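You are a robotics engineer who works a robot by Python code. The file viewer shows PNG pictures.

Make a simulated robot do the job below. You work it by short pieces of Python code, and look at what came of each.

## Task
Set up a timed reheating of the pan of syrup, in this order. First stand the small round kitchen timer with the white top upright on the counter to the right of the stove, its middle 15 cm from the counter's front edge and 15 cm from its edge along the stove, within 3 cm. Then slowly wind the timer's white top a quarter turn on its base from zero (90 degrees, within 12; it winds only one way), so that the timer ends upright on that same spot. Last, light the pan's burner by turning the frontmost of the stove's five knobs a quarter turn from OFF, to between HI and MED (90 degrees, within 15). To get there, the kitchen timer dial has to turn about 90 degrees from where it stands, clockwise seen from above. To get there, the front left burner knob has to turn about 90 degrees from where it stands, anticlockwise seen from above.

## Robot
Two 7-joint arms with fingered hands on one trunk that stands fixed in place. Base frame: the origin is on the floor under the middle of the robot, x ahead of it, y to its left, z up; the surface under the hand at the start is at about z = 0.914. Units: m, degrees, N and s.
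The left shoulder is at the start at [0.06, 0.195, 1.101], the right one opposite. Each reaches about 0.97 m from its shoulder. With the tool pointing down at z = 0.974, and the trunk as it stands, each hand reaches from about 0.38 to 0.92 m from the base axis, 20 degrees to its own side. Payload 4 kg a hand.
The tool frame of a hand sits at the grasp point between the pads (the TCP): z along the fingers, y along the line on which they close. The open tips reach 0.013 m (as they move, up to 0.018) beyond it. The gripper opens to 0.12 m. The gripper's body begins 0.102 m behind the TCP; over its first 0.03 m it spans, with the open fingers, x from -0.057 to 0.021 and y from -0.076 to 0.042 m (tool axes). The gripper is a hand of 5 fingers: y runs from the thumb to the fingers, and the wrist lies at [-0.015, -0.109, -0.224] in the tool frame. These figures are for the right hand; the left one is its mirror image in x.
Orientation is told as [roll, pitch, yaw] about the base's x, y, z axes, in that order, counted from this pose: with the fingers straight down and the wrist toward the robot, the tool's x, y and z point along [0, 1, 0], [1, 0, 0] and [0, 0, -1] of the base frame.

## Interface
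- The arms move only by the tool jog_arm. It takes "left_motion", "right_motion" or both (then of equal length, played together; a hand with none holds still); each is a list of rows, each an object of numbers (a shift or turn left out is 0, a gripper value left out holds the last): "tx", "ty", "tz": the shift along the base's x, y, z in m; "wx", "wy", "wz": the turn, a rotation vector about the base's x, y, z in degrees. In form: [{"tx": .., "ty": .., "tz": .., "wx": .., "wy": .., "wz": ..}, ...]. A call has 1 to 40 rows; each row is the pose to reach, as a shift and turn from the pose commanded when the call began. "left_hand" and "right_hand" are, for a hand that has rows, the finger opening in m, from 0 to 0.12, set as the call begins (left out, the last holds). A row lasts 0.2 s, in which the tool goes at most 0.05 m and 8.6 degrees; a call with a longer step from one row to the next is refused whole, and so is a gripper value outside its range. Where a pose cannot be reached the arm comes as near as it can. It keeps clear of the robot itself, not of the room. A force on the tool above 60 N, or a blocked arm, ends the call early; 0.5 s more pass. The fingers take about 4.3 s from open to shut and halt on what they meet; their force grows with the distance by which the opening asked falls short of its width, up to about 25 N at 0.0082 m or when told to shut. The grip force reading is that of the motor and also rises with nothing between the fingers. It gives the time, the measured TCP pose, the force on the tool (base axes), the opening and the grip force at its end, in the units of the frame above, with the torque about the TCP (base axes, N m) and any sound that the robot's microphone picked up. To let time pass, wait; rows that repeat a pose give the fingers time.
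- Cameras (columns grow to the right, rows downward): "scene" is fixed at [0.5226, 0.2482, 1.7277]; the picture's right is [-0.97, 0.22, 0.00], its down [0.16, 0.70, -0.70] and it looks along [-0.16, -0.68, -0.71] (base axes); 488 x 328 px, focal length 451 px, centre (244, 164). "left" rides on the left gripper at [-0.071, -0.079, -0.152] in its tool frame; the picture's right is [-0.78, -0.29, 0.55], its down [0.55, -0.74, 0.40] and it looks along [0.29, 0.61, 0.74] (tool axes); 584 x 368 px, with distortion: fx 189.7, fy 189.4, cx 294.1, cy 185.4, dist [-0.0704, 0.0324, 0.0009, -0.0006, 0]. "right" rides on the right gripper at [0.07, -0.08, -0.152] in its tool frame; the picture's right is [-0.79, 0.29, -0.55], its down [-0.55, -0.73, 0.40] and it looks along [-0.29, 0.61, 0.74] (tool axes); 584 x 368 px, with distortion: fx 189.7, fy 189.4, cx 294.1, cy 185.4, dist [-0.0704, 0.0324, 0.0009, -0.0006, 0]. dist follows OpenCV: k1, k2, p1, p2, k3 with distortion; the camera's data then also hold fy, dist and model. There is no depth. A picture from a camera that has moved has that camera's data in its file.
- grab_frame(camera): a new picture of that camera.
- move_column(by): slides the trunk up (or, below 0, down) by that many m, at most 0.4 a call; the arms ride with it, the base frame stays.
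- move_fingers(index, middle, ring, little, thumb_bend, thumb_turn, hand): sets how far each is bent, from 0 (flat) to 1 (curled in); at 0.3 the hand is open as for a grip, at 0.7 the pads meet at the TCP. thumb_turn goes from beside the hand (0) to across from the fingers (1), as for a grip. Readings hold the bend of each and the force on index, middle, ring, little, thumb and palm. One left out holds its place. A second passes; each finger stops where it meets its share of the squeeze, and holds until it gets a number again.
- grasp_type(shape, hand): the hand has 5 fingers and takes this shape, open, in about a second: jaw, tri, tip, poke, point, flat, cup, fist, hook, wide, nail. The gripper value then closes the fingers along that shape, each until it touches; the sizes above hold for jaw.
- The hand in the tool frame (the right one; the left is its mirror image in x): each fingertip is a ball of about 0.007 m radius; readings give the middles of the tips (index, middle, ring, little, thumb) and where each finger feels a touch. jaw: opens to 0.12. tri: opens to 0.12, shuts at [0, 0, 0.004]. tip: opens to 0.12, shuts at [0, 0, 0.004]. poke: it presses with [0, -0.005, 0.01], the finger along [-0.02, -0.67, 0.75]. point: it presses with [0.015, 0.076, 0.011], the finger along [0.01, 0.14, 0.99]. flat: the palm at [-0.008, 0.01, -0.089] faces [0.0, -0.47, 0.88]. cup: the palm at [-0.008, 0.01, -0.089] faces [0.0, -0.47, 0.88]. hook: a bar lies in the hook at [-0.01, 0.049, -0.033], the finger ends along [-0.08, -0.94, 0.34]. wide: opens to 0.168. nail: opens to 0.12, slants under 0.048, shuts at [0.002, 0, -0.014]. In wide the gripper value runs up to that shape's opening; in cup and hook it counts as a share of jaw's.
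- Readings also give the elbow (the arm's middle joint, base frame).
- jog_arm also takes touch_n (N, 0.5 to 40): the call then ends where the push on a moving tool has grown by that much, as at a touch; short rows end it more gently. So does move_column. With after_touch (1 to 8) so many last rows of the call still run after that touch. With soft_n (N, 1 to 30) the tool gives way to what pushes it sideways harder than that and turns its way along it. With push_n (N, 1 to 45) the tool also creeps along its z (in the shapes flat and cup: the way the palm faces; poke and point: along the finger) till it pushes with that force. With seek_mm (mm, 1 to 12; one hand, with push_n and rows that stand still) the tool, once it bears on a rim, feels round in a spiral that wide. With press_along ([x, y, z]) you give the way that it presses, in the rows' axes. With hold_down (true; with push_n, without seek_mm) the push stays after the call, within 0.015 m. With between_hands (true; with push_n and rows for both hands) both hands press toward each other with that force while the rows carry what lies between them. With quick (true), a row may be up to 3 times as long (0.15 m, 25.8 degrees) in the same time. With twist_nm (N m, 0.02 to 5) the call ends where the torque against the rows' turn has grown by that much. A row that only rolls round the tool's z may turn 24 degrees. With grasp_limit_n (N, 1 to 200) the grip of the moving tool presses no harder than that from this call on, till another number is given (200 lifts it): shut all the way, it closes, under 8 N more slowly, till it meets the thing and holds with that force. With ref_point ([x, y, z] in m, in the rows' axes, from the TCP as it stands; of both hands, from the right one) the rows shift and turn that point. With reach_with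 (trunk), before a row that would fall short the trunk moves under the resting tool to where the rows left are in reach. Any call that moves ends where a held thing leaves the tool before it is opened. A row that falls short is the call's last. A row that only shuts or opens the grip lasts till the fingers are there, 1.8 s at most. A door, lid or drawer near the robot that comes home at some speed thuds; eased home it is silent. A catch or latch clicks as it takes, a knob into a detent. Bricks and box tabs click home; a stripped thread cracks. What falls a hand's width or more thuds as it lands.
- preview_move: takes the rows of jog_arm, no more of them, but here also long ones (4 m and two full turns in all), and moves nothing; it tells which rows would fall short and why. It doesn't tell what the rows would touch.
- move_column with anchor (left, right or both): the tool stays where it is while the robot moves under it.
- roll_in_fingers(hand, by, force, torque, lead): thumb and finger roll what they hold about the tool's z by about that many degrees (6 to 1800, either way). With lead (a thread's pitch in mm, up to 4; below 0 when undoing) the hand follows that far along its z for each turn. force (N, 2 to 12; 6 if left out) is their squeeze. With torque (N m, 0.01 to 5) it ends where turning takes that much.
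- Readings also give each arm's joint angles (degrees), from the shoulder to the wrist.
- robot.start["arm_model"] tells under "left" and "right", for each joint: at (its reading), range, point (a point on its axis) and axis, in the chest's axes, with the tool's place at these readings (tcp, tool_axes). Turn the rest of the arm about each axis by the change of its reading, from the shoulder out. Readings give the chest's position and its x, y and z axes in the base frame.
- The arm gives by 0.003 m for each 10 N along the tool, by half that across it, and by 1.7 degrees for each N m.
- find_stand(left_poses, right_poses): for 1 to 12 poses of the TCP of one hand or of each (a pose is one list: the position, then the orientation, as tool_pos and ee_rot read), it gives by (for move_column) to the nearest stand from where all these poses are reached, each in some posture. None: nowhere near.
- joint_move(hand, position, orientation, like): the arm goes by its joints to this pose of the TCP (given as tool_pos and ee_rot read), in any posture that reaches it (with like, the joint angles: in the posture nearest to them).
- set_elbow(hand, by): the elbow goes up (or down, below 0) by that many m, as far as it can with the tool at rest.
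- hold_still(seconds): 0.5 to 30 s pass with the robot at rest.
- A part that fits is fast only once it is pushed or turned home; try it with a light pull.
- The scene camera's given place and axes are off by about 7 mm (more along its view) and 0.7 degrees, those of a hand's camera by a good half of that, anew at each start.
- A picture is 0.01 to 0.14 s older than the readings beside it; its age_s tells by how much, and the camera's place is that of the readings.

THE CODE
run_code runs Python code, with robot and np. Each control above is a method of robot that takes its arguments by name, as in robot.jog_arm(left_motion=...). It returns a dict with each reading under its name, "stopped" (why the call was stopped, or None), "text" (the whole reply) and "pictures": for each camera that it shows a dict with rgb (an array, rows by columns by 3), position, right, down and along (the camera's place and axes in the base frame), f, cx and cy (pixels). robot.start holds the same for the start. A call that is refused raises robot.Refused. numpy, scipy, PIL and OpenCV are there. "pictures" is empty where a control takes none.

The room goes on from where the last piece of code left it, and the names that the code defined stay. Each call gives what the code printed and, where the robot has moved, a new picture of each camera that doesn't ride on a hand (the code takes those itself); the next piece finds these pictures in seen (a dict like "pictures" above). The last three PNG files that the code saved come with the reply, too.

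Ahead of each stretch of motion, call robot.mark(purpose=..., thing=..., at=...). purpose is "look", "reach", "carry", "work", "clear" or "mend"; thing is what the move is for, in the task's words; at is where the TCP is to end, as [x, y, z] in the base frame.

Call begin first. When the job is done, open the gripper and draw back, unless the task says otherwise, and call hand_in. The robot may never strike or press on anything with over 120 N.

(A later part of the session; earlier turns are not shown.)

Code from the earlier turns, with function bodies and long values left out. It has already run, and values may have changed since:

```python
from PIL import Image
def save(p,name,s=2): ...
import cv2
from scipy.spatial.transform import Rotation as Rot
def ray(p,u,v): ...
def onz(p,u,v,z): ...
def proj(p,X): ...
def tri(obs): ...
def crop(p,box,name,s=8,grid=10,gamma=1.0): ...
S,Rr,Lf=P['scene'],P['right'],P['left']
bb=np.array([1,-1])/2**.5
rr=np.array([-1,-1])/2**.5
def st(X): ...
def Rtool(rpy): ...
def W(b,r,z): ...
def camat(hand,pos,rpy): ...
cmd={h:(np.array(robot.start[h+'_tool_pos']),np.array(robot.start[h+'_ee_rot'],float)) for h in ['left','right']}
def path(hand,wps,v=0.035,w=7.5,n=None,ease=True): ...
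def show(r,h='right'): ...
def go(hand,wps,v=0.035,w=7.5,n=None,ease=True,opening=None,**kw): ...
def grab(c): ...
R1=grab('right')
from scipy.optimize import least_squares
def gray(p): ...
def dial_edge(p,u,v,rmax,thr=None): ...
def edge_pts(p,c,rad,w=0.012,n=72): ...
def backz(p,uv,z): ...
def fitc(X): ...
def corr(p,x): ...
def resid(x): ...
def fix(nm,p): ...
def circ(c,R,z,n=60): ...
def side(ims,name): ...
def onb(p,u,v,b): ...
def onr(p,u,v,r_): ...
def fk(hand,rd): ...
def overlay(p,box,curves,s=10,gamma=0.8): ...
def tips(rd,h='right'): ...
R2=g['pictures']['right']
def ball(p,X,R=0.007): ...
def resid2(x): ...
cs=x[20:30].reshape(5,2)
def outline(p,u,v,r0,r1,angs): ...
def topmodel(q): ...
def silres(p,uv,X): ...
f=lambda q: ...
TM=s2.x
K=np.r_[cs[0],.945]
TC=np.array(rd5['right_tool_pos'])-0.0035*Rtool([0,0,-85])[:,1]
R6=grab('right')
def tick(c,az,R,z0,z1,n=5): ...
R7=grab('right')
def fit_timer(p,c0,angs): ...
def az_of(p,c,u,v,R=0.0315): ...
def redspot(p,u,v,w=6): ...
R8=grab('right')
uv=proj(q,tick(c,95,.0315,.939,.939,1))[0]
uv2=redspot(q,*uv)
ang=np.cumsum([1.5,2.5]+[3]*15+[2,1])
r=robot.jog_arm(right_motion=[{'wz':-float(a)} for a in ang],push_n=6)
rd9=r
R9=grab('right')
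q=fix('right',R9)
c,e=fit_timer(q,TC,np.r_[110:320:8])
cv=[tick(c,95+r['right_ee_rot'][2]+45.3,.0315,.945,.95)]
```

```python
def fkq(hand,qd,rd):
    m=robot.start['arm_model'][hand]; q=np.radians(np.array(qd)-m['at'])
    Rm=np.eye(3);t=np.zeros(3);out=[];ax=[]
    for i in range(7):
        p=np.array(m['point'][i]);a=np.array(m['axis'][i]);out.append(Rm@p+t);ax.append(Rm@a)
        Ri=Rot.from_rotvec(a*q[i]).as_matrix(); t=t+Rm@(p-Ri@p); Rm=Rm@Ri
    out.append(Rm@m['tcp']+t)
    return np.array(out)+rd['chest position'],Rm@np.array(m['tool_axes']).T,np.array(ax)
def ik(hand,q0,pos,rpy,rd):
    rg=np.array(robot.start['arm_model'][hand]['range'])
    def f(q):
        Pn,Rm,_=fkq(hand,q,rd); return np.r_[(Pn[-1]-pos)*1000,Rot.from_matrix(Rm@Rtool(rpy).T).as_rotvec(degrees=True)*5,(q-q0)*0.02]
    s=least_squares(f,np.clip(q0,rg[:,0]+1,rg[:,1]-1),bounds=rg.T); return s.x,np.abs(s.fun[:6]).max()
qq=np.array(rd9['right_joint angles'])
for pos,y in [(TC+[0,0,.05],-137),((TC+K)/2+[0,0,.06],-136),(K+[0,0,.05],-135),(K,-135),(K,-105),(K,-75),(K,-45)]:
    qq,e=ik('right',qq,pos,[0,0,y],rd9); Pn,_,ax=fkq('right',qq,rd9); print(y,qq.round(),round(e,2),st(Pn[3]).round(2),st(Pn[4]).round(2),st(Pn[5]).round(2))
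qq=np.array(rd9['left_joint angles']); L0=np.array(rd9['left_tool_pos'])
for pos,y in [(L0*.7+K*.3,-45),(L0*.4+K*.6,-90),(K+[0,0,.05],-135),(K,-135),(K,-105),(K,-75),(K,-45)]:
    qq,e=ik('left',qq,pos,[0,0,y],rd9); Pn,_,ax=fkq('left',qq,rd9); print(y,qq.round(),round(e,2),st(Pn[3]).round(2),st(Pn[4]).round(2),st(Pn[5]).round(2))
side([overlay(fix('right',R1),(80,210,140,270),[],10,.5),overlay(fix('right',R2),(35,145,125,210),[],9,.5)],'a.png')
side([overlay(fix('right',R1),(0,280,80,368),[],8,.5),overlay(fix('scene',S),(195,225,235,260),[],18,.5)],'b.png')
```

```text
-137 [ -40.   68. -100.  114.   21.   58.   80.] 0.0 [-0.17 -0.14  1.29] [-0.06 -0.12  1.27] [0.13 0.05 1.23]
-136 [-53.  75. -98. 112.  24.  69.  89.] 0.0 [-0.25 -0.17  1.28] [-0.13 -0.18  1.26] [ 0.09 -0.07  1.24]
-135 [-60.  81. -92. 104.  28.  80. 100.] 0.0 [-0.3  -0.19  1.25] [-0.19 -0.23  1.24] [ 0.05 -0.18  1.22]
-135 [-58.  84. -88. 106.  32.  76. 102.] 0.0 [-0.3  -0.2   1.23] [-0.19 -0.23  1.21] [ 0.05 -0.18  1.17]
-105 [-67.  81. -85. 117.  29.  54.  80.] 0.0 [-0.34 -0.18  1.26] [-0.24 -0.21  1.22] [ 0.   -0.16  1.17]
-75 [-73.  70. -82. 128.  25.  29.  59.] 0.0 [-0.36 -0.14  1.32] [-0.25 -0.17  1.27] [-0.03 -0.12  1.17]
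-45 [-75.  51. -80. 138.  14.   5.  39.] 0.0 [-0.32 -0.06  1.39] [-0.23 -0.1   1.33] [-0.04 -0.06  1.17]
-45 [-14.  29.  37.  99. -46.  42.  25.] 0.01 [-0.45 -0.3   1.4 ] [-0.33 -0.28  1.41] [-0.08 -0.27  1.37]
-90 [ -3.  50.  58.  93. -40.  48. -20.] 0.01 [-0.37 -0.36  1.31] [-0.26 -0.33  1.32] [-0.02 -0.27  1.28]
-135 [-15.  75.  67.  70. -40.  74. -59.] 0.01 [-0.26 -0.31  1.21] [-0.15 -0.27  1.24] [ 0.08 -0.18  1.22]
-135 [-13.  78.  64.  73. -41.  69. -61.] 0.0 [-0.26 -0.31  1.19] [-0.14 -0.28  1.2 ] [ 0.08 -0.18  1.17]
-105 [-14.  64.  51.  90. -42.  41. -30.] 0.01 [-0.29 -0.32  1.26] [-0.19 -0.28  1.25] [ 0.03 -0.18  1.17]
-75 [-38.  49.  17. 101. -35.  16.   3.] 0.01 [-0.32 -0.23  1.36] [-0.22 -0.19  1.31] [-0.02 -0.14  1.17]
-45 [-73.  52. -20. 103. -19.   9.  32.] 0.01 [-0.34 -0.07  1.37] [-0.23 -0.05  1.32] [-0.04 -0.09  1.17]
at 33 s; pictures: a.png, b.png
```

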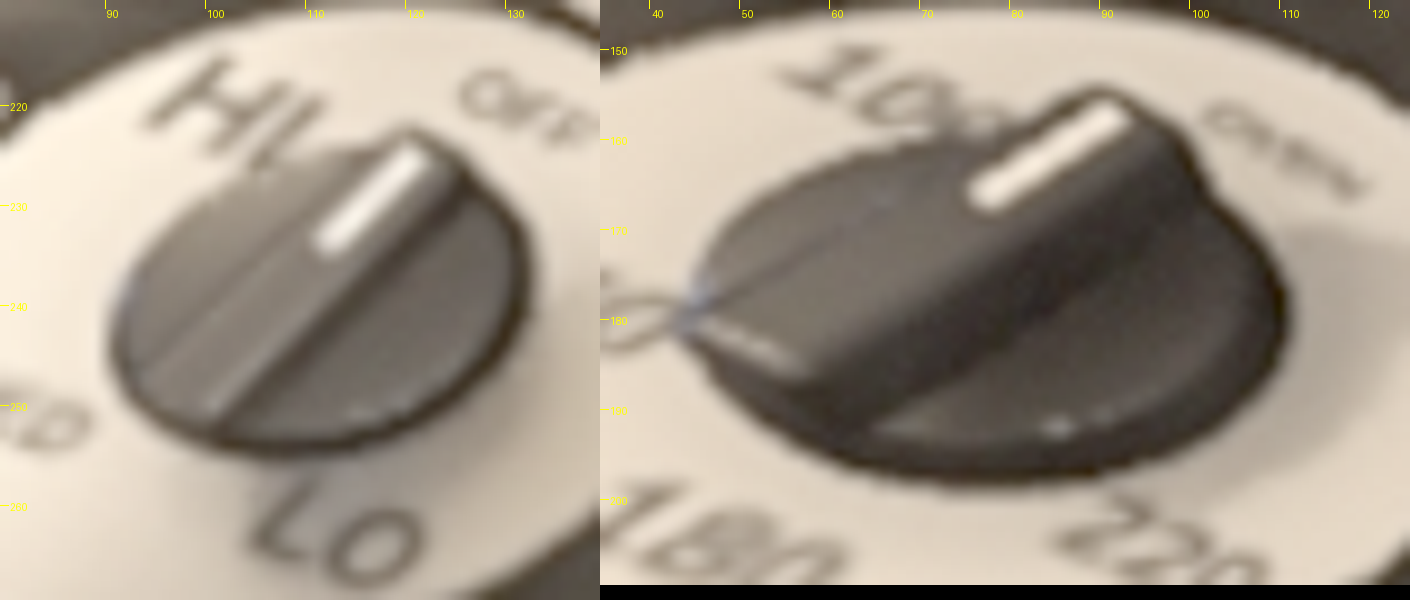

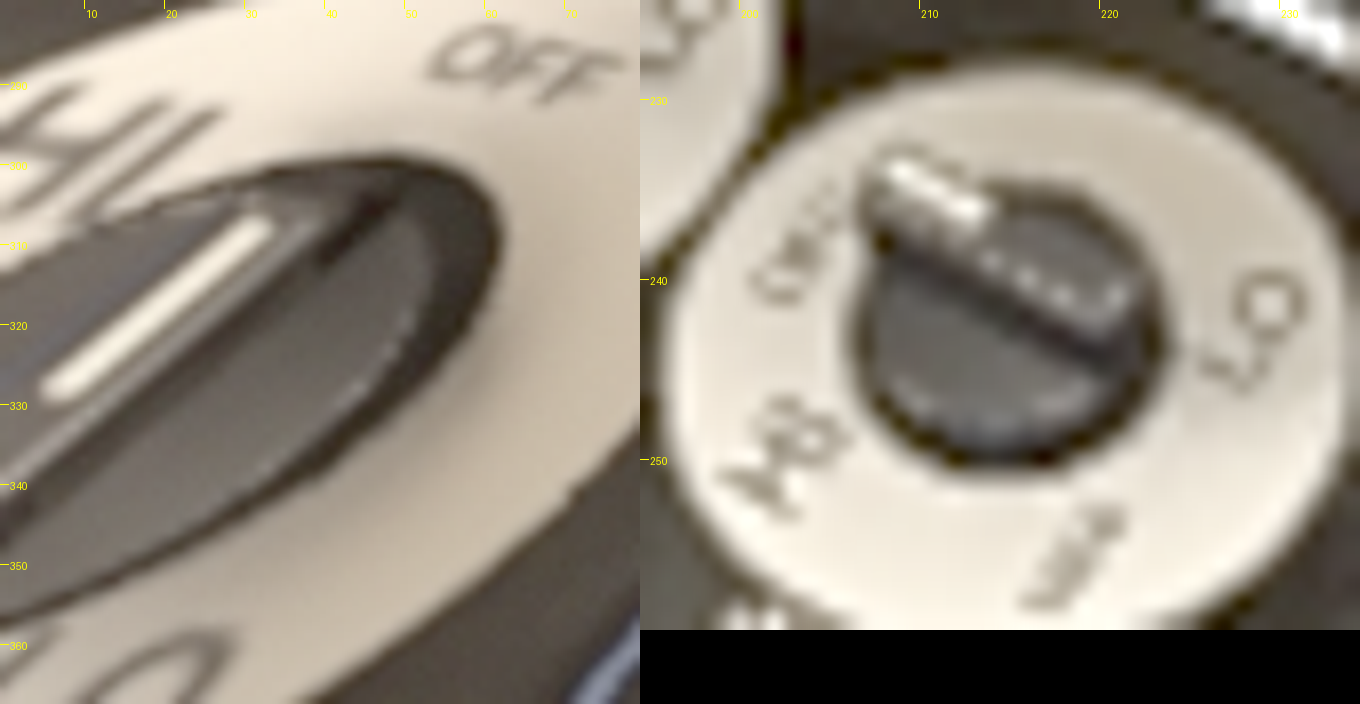

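```python
cmd['right']=(np.array(rd9['right_tool_pos']),np.array([0,0,-137.8]))
p0=cmd['right'][0]; E=W(.10,.15,1.035)
robot.mark(purpose='clear',thing='kitchen timer',at=E.round(3).tolist())
rows=[dict(tz=0.0)]+path('right',[(p0+[0,0,.04],[0,0,-112]),(E,[0,0,-65])],w=7.5,v=.02)
r=robot.jog_arm(right_motion=rows,right_hand=0.09); show(r); rd10=r
cmd['right']=(np.array(r['right_tool_pos']),np.array([0,0,-65.]))
R10=grab('right'); q=fix('right',R10)
c,e=fit_timer(q,TC,np.r_[0:360:8]); uv=proj(q,tick(c,95,.0315,.939,.939,1))[0]; uv2=redspot(q,*uv,w=4)
print(c,st(np.r_[c,0]),e,uv,uv2,az_of(q,c,*uv2))
m=proj(q,np.r_[c,.95])[0].astype(int); box=(m[0]-40,m[1]-40,m[0]+40,m[1]+40)
cv=[tick(c,95,.0315,.92,.932)]+[tick(c,a,.0315,.946,.949,3) for a in (4,64,124,184)]
side([overlay(q,box,cv,9,.7),overlay(q,box,[],9,.7)],'b.png'); save(R10,'a.png',2)
Sf=fix('scene',S);R1f=fix('right',R1);R0f=fix('right',Rr);R2f=fix('right',R2)
for o in [[(Sf,211,235),(R1f,19,318),(R0f,175.7,202)],[(Sf,208.5,233.7),(R1f,32,307)],[(Sf,213.5,236.3),(R1f,6,328.5)]]:
    X,e=tri(o);print(st(X),np.round(e,4))
```

```text
t 36.7 stopped None
  tool_pos [0.3137, -0.4731, 1.0322]
  ee_rot [0.0, 0.1, -65.2]
  ft_force [-0.1, -0.3, 0.3]
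  torque [-0.03, 0.05, 0.01]
  grip_width 0.0919
  finger_force 0.1
  finger forces [0.0, 0.0, 0.0, 0.1, 0.0, 0.0]
  fingertips [[0.0091, 0.0521, 0.0043], [-0.008, 0.0523, 0.0053], [-0.0235, -0.0098, -0.0656], [-0.0383, -0.0109, -0.0736], [0.0005, -0.0525, 0.0044]]
  joint angles [-81.1, 41.3, -121.8, 140.0, 8.4, 15.8, 22.7]
  elbow [0.1256, -0.093, 1.4333]
 * right joints allow a turn about the tool's z of [190.0, -20.0]
[ 0.3411 -0.5059] [0.1429 0.1554 0.    ] 0.3765367363925236 [241.3121 224.6787] (np.float64(240.20629714660544), np.float64(224.2094129222696)) (np.float64(92.45708397756756), np.float64(0.9371836584798631))
[ 0.0778 -0.075   0.9462] [0.0007 0.0002 0.0008]
[ 0.085  -0.075   0.9459] [0.0001 0.0001]
[ 0.072  -0.0749  0.9463] [0.0002 0.0002]
at 37 s; pictures: scene, b.png, a.png
```

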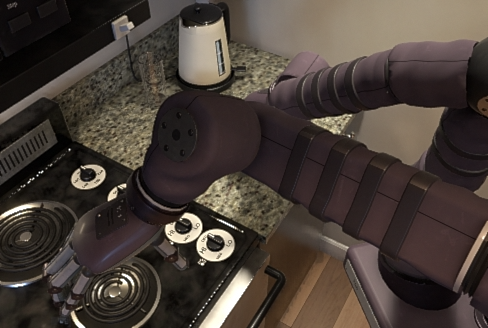

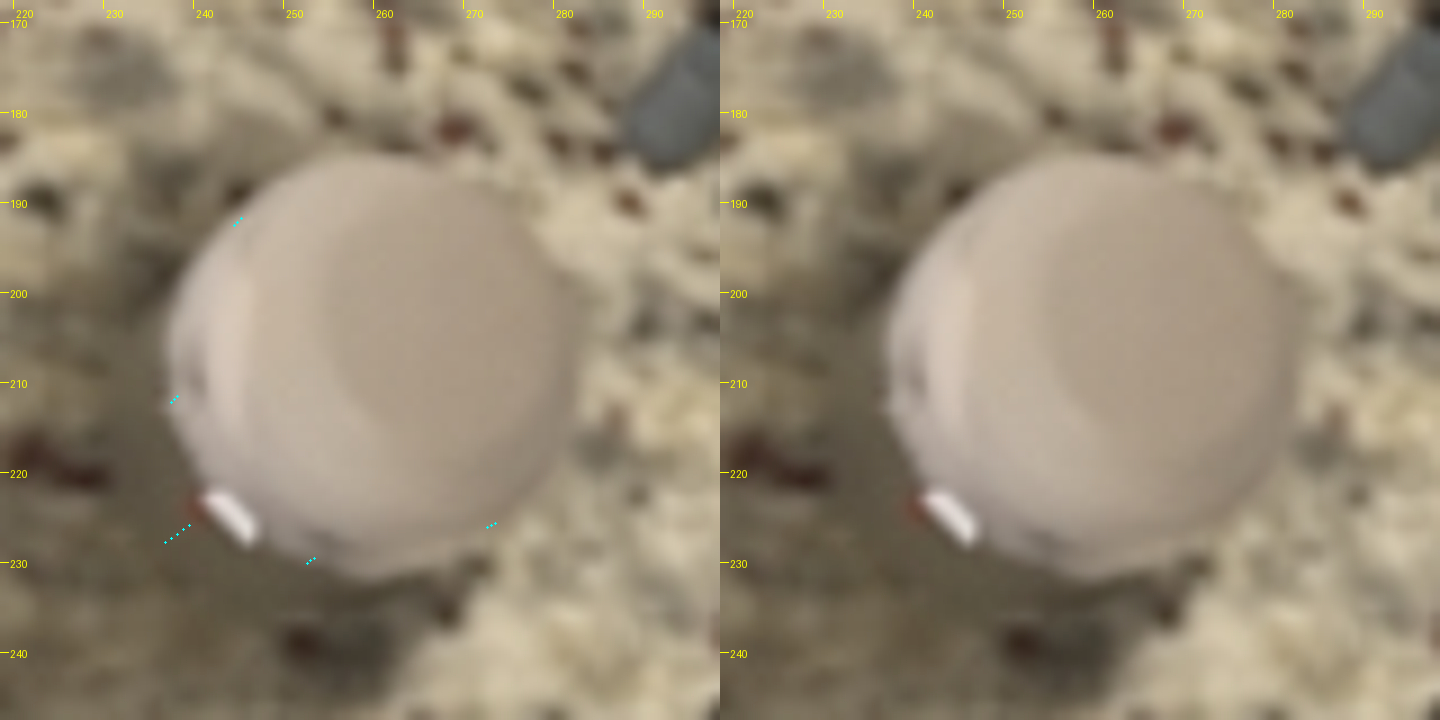

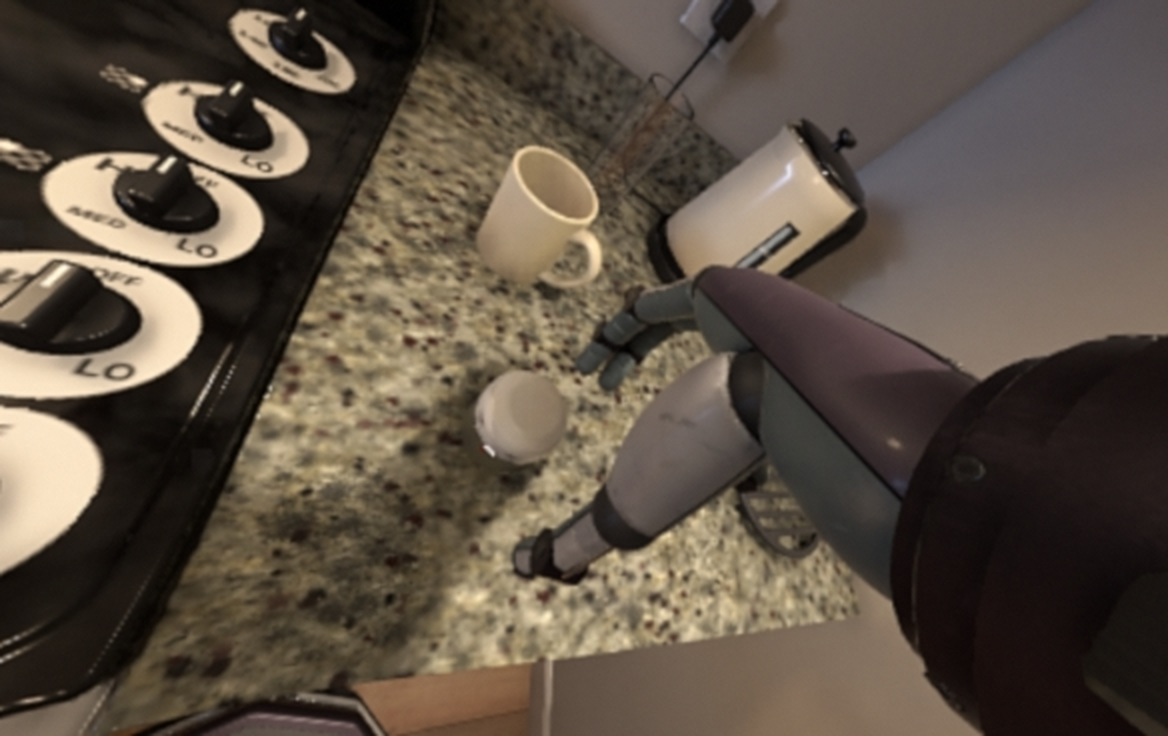

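```python
def bar(c,az,z,L=.0175,w=.0055):
    a=np.radians(az);u=np.array([np.cos(a),np.sin(a),0]);v=np.array([-u[1],u[0],0]);c=np.r_[c[:2],z]
    return np.array([c+t*L*u+s*w*v for s in(-1,1) for t in np.linspace(-1,1,15)]+[c+s*L*u+t*w*v for s in(-1,1) for t in np.linspace(-1,1,6)])
def knob(c,az=-45): return [circ(c,.018,.9295,40),bar(c,az,.9455)]
q=fix('right',R10)
side([overlay(R1f,(80,210,140,270),knob(cs[1]),8,.5),overlay(R2f,(35,145,125,210),knob(cs[4]),6,.5),overlay(q,(0,115,85,190),knob(cs[1]),6,.5)],'a.png')
print(fitc(backz(R1f,[(52.5,310),(52,317),(48.5,323),(44.5,328),(38,334),(30,339),(20,345),(8,350)],.930))[0],fitc(backz(R1f,[(52.5,310),(52,317),(48.5,323),(44.5,328),(38,334),(30,339),(20,345),(8,350)],.934))[0],cs[0])
cmd['left']=(np.array(rd10['left_tool_pos']),np.array([0,0,0.]))
K=np.r_[cs[0],.944]
RE=W(.07,.30,1.18)
lw=[(K*.65+cmd['left'][0]*.35+[0,0,.02],[0,0,-85]),(K+[0,0,.04],[0,0,-135])]
lrows=path('left',lw,w=7.5); n=len(lrows)
rrows=path('right',[(RE,[0,0,-50])],v=.025); rrows+= [rrows[-1]]*(n-len(rrows))
print(n,robot.preview_move(left_motion=lrows,right_motion=rrows)['text'])
print(np.abs(np.diff([0]+[x_['wz'] for x_ in lrows])).max())
qq,e=ik('right',np.array(rd10['right_joint angles']),RE,[0,0,-50],rd10);Pn,_,_=fkq('right',qq,rd10);print(qq,np.array([st(X) for X in Pn]))
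```

```text
[ 0.4515 -0.2929  0.015 ] [ 0.4513 -0.2941  0.0149] [ 0.4521 -0.2911]
20 right hand would fall short: row 9, 10, 11, 12, 13, 14, 15, 16, 17, 18, 19, 20 (row 9: joint 3 at its end (1 is at the shoulder); short by 0.018 m and 1.0 degrees; another posture of the arm reaches the last pose; with reach_with the robot looks for a place from which the rows are in reach)
left fingertips at the last pose, as now bent (base frame): [[0.4, -0.333, 0.98], [0.412, -0.345, 0.98], [0.423, -0.358, 0.985], [0.433, -0.369, 1.003], [0.499, -0.242, 0.983]]
right fingertips at the last pose, as now bent (base frame): [[0.227, -0.59, 1.175], [0.214, -0.601, 1.175], [0.162, -0.563, 1.246], [0.151, -0.571, 1.254], [0.153, -0.515, 1.176]]
7.475083056478454
[ -27.5393   50.2671 -147.      108.4851   69.4537   81.2398  -66.3303] [[-0.3164  0.0936  0.9445]
 [-0.2763  0.1339  1.1006]
 [-0.234   0.0743  1.177 ]
 [-0.1172 -0.0345  1.3686]
 [-0.0596  0.061   1.411 ]
 [-0.03    0.3082  1.402 ]
 [ 0.0111  0.3116  1.3454]
 [ 0.0759  0.3017  1.1766]]
at 37 s; pictures: scene, a.png
```

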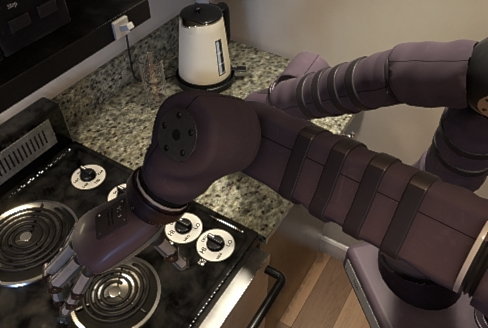

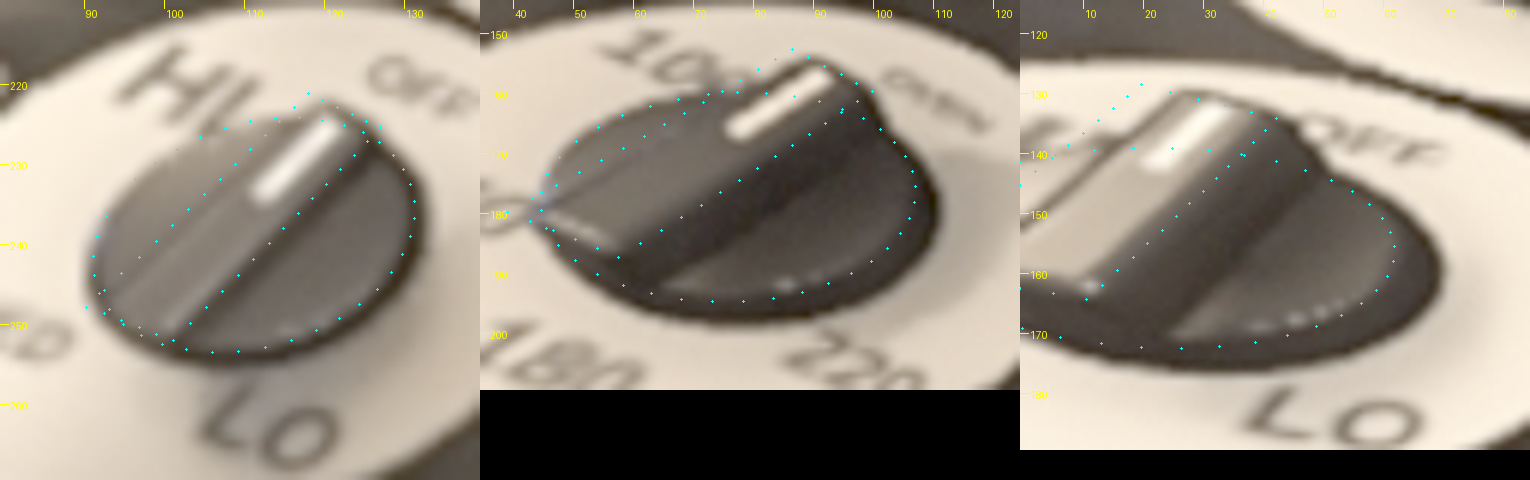

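```python
p0=cmd['right'][0]
for b,r_,z,y in [(.13,.15,1.2,-45),(.15,.17,1.2,-45),(.18,.2,1.2,-45),(.2,.2,1.2,-30),(.15,.12,1.22,-20),(.15,.15,1.22,-65),(.1,.15,1.22,-65),(.2,.25,1.22,-65),(.13,.06,1.235,0),(.18,.15,1.2,0)]:
    RE=W(b,r_,z); qq=np.array(rd10['right_joint angles'])
    for t in np.linspace(.1,1,10):
        qq,e=ik('right',qq,p0*(1-t)+RE*t,[0,0,-65*(1-t)+y*t],rd10)
    Pn,_,_=fkq('right',qq,rd10)
    print(b,r_,z,y,qq.round(),round(e,1),'elbow',st(Pn[3]).round(2),'wrist',st(Pn[5]).round(2),robot.preview_move(right_motion=path('right',[(RE,[0,0,y])],v=.025))['text'].split('\n')[0][:110])
    print('   ',proj(camat('right',RE,[0,0,y]),[K,TC]).round().tolist())
```

```text
0.13 0.15 1.2 -45 [-104.   35. -146.  116.    4.   43.    1.] 0.0 elbow [-0.33  0.11  1.45] wrist [0.02 0.16 1.42] every row is in reach
    [[62.0, 229.0], [228.0, 253.0]]
0.15 0.17 1.2 -45 [-103.   31. -147.  113.    3.   42.   -1.] 0.0 elbow [-0.31  0.12  1.45] wrist [0.04 0.18 1.42] every row is in reach
    [[23.0, 236.0], [213.0, 258.0]]
0.18 0.2 1.2 -45 [-100.   25. -147.  107.    3.   42.   -4.] 0.0 elbow [-0.28  0.13  1.45] wrist [0.07 0.21 1.42] every row is in reach
    [[-71.0, 254.0], [189.0, 267.0]]
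0.2 0.2 1.2 -30 [ -98.   20. -147.   99.   14.   48.  -27.] 0.0 elbow [-0.25  0.15  1.45] wrist [0.1  0.24 1.42] every row is in reach
    [[-12.0, 200.0], [179.0, 267.0]]
0.15 0.12 1.22 -20 [-107.   27. -147.  105.   16.   51.  -28.] 0.0 elbow [-0.3   0.14  1.45] wrist [0.06 0.18 1.44] every row is in reach
    [[119.0, 201.0], [227.0, 275.0]]
0.15 0.15 1.22 -65 [ -86.   39. -133.  110.    2.   47.   21.] 0.0 elbow [-0.31  0.04  1.44] wrist [0.04 0.13 1.44] every row is in reach
    [[13.0, 318.0], [222.0, 263.0]]
0.1 0.15 1.22 -65 [ -93.   45. -139.  117.    4.   48.   19.] 0.0 elbow [-0.36  0.04  1.43] wrist [-0.01  0.13  1.44] every row is in reach
    [[50.0, 269.0], [226.0, 238.0]]
0.2 0.25 1.22 -65 [ -82.   25. -137.  101.   -2.   45.   14.] 0.0 elbow [-0.25  0.1   1.45] wrist [0.09 0.23 1.44] every row is in reach
    [[-844.0, 662.0], [155.0, 291.0]]
0.13 0.06 1.235 0 [-116.   25. -147.  101.   19.   58.  -39.] 0.0 elbow [-0.3   0.16  1.45] wrist [0.06 0.15 1.46] every row is in reach
    [[172.0, 205.0], [236.0, 303.0]]
0.18 0.15 1.2 0 [-100.   17. -147.   95.   26.   61.  -57.] 0.0 elbow [-0.24  0.16  1.45] wrist [0.11 0.24 1.42] every row is in reach
    [[135.0, 161.0], [202.0, 267.0]]
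at 37 s; pictures: scene
```

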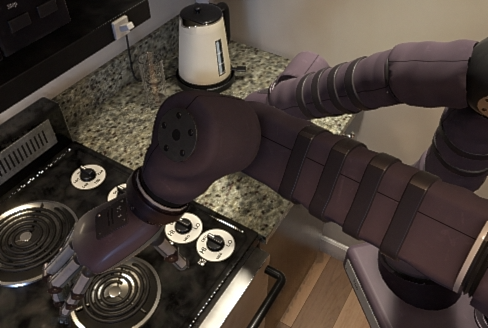

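```python
RE=W(.16,.17,1.22)
lrows=path('left',lw,w=7.5); n=len(lrows)
rrows=path('right',[(RE,[0,0,-42])],v=.025); rrows+= [rrows[-1]]*(n-len(rrows))
t=robot.preview_move(left_motion=lrows,right_motion=rrows)['text']; print(t)
assert t.startswith('every row')
robot.mark(purpose='reach',thing='front left burner knob (frontmost knob)',at=K.round(3).tolist())
robot.grasp_type(shape='tri',hand='left')
r=robot.jog_arm(left_motion=lrows,right_motion=rrows,left_hand=0.036); show(r,'left'); show(r,'right'); rd11=r
cmd['left']=(np.array(r['left_tool_pos']),np.array([0,0,-135.])); cmd['right']=(np.array(r['right_tool_pos']),np.array([0,0,-42.]))
L1=grab('left'); S11=grab('scene'); R11=grab('right')
save(L1,'a.png',2); save(S11,'c.png',3)
q=fix('left',L1); T=tips(r,'left')
side([overlay(q,(265,180,365,280),knob(cs[0])+[circ(cs[0],.0404,.9184)]+[ball(q,T[i]) for i in (0,1,4)],9,.6)],'b.png')
```

```text
every row is in reach
left fingertips at the last pose, as now bent (base frame): [[0.4, -0.333, 0.98], [0.412, -0.345, 0.98], [0.423, -0.358, 0.985], [0.433, -0.369, 1.003], [0.499, -0.242, 0.983]]
right fingertips at the last pose, as now bent (base frame): [[0.387, -0.556, 1.215], [0.376, -0.568, 1.215], [0.319, -0.538, 1.286], [0.309, -0.548, 1.294], [0.303, -0.492, 1.216]]
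t 42.8 stopped None
  tool_pos [0.4516, -0.2893, 0.9837]
  ee_rot [-0.1, 0.0, -135.1]
  ft_force [-0.7, 0.0, 0.1]
  torque [-0.01, -0.01, -0.02]
  grip_width 0.0358
  finger_force 0.1
  finger forces [0.0, 0.0, 0.0, 0.1, 0.0, 0.0]
  fingertips [[-0.0079, 0.0256, 0.0048], [0.0088, 0.0245, 0.0044], [0.0232, -0.0099, -0.0654], [0.0368, -0.0107, -0.0731], [-0.0006, -0.0266, 0.0036]]
  joint angles [-14.7, 74.2, 64.8, 71.4, -38.1, 71.9, -60.2]
  elbow [0.3827, 0.1105, 1.2162]
 * left joints allow a turn about the tool's z of [40.0, -220.0]
 * right joints allow a turn about the tool's z of [140.0, -130.0]
t 42.8 stopped None
  tool_pos [0.3418, -0.5278, 1.2212]
  ee_rot [0.2, -0.2, -42.3]
  ft_force [0.1, 1.0, 0.3]
  torque [-0.01, 0.01, 0.0]
  grip_width 0.0919
  finger_force 0.0
  finger forces [0.0, 0.0, 0.0, 0.1, 0.0, 0.0]
  fingertips [[0.0091, 0.0521, 0.0043], [-0.008, 0.0523, 0.0053], [-0.0235, -0.0098, -0.0656], [-0.0383, -0.0109, -0.0736], [0.0005, -0.0525, 0.0044]]
  joint angles [-96.2, 31.3, -144.0, 106.5, 10.8, 47.1, -9.6]
  elbow [0.0651, -0.1565, 1.4534]
 * left joints allow a turn about the tool's z of [40.0, -220.0]
 * right joints allow a turn about the tool's z of [140.0, -130.0]
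at 43 s; pictures: scene, a.png, c.png, b.png
```

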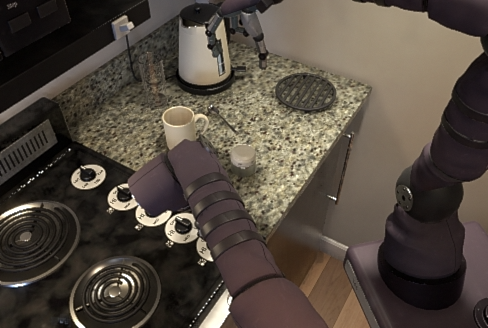

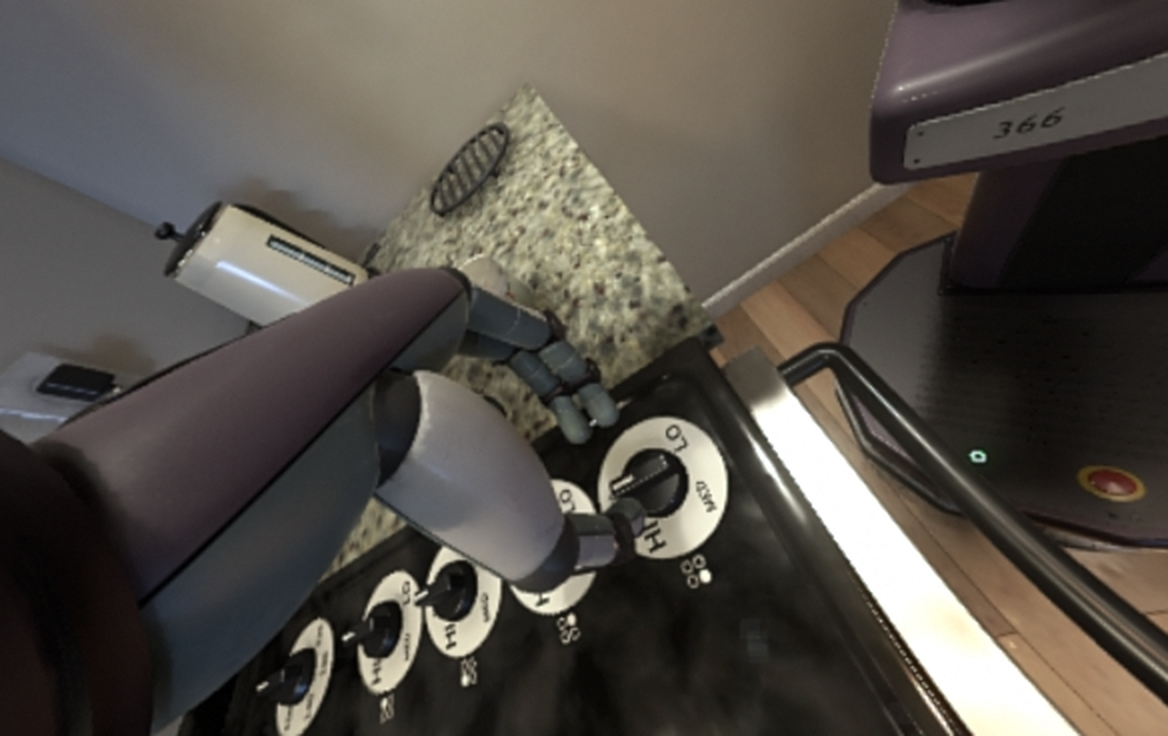

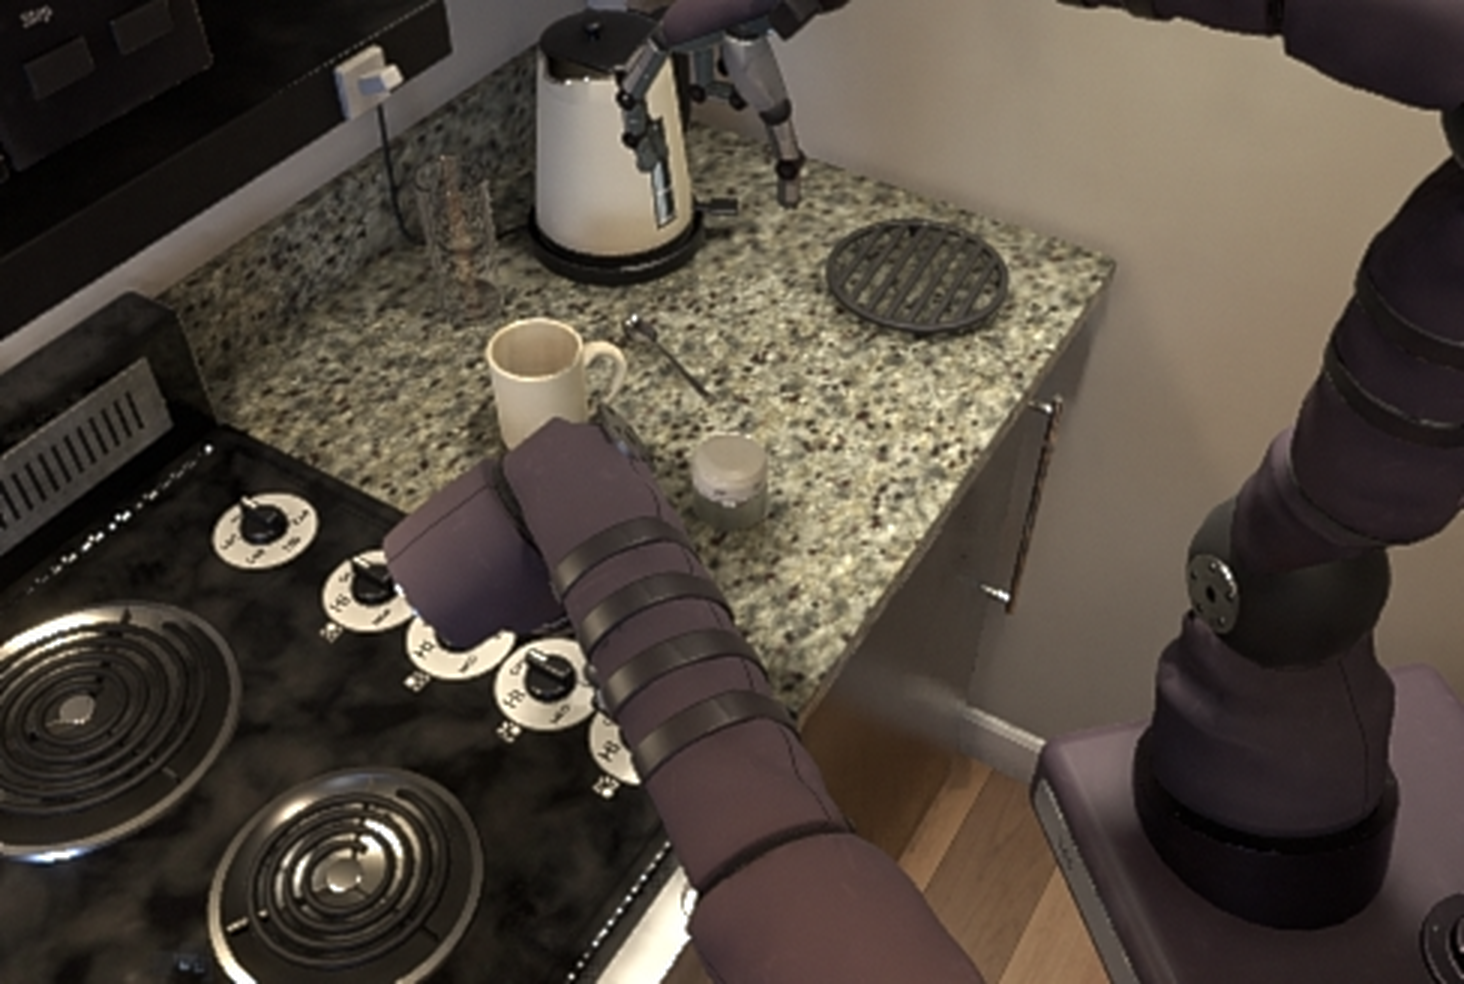

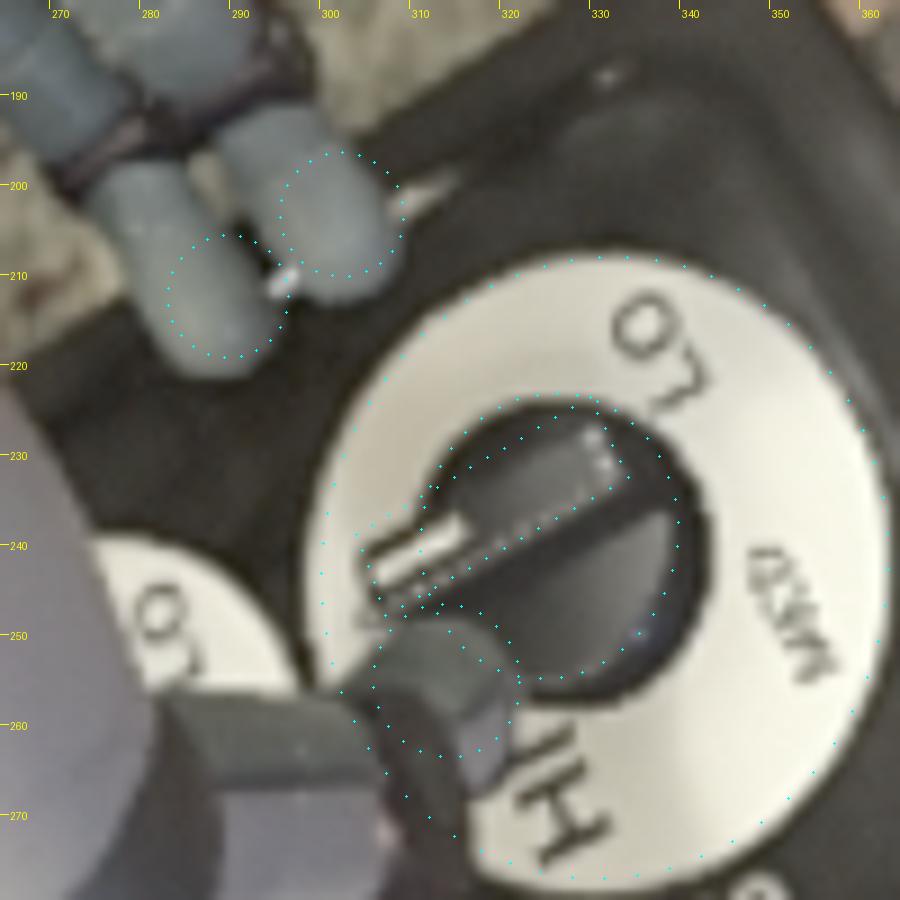

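```python
K=np.r_[cs[0]+0.0005*rr,.9435]
r=go('left',[(K,[0,0,-135])],v=.015,opening=0.026); show(r,'left')
r=robot.jog_arm(left_motion=[{'tz':0}],left_hand=0.0,grasp_limit_n=16); show(r,'left'); rd12=r
L2=grab('left'); q=fix('left',L2)
side([overlay(q,(255,175,365,285),knob(cs[0]),8,.6)],'b.png')
cmd['left']=(np.array(r['left_tool_pos']),np.array([0,0,-135.]))
print(robot.preview_move(left_motion=[{'wz':float(a)} for a in np.arange(5,96,5)])['text'])
```

```text
t 44.2 stopped None
  tool_pos [0.4521, -0.2921, 0.9444]
  ee_rot [-0.1, 0.0, -135.1]
  ft_force [-0.4, 0.2, 0.6]
  torque [0.02, -0.02, 0.01]
  grip_width 0.0245
  finger_force 0.0
  finger forces [0.0, 0.0, 0.0, 0.1, 0.1, 0.0]
  fingertips [[-0.0079, 0.0198, 0.0059], [0.0087, 0.0211, 0.0054], [0.0244, -0.0101, -0.0646], [0.0368, -0.0107, -0.0731], [0.0006, -0.022, 0.0038]]
  joint angles [-13.9, 76.4, 62.5, 73.2, -39.2, 68.4, -61.5]
  elbow [0.391, 0.1082, 1.2009]
 * left joints allow a turn about the tool's z of [50.0, -120.0]
t 45.7 stopped None
  tool_pos [0.4522, -0.2922, 0.9449]
  ee_rot [-0.1, -0.2, -135.0]
  ft_force [-1.6, -0.6, 3.1]
  torque [-0.03, 0.05, 0.04]
  grip_width 0.0141
  finger_force 13.6
  finger forces [7.4, 2.0, 0.0, 0.0, 8.1, 0.1]
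  fingertips [[-0.0094, 0.0157, 0.0051], [0.0089, 0.0111, 0.0024], [0.0239, -0.009, -0.075], [0.0368, -0.0085, -0.0805], [-0.0003, -0.0105, 0.0022]]
  joint angles [-13.8, 76.5, 62.5, 73.1, -39.1, 68.4, -61.5]
  elbow [0.3863, 0.1111, 1.1999]
 * left_mean force [-0.79, -0.55, 1.48]
 * left_touch [[-0.0068, 0.0174, 0.0128], [0.0092, 0.0049, 0.0029], None, None, [-0.0014, -0.0058, 0.003]]
 * right_mean force [0.27, 0.17, -0.17]
 * left joints allow a turn about the tool's z of [50.0, -120.0]
every row is in reach
left fingertips at the last pose, as now bent (base frame): [[0.458, -0.309, 0.94], [0.466, -0.292, 0.942], [0.461, -0.268, 1.02], [0.469, -0.258, 1.026], [0.443, -0.285, 0.942]]
at 46 s; pictures: scene, b.png
```

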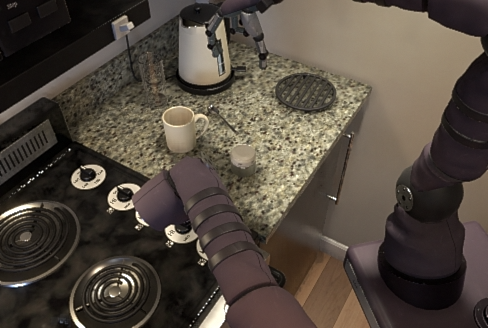

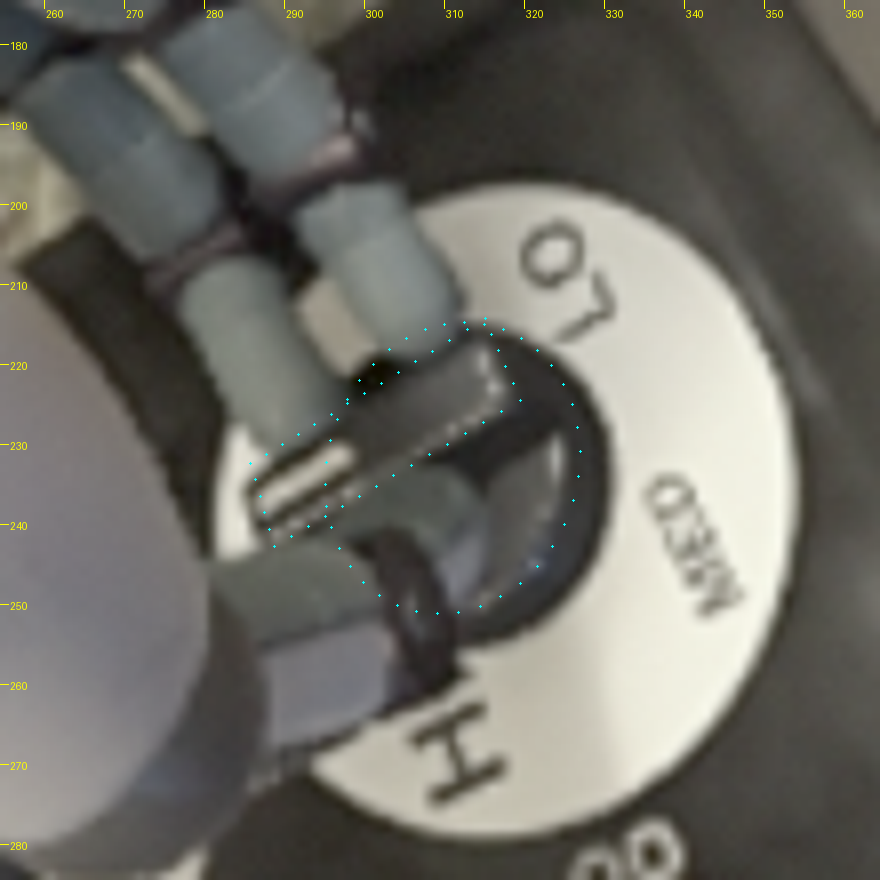

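```python
robot.mark(purpose='work',thing='front left burner knob (frontmost knob)',at=(K+[0,0,.002]).round(3).tolist())
ang=np.cumsum([0.5,1.5,3,4]+[5]*15+[4,2]); print(ang[-1])
r=robot.jog_arm(left_motion=[{'wz':float(a),'tz':0.0013} for a in ang],twist_nm=0.5); show(r,'left'); rd13=r
L3=grab('left'); q=fix('left',L3)
def topview(p,c,z,half=.05,n=600,gamma=.7):
    g=np.linspace(-half,half,n); Rg,Bg=np.meshgrid(g,-g)
    X=np.c_[(np.array(c[:2])+Bg.reshape(-1,1)*bb+Rg.reshape(-1,1)*rr),np.full(n*n,z)]
    uv=proj(p,X).reshape(n,n,2).astype(np.float32)
    a=cv2.remap(p['rgb'],uv[...,0],uv[...,1],cv2.INTER_CUBIC)
    return Image.fromarray((255*(a/255.)**gamma).astype(np.uint8))
side([overlay(q,(255,175,365,285),knob(cs[0],45),8,.6),topview(q,cs[0],.9455)],'b.png'); save(L3,'a.png',2)
```

```text
90.0
t 50.5 stopped None
  tool_pos [0.4526, -0.291, 0.9455]
  ee_rot [-0.1, -0.1, -45.1]
  ft_force [-2.6, 2.8, -1.8]
  torque [0.0, 0.04, 0.01]
  grip_width 0.0103
  finger_force 16.0
  finger forces [5.0, 5.0, 0.1, 0.0, 14.1, 0.0]
  fingertips [[-0.0085, 0.0099, 0.0035], [0.0102, 0.0105, 0.0038], [0.0234, -0.006, -0.0773], [0.0377, -0.0065, -0.084], [-0.0009, -0.0108, 0.0037]]
  joint angles [-70.5, 50.1, -18.2, 106.5, -37.1, 6.8, 47.6]
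  elbow [0.1678, 0.009, 1.3811]
 * left_touch [[-0.009, 0.0049, 0.004], [0.0099, 0.0061, 0.0033], None, None, [-0.0011, -0.0056, 0.0032]]
 * left joints allow a turn about the tool's z of [140.0, -20.0]
at 50 s; pictures: scene, b.png, a.png
```

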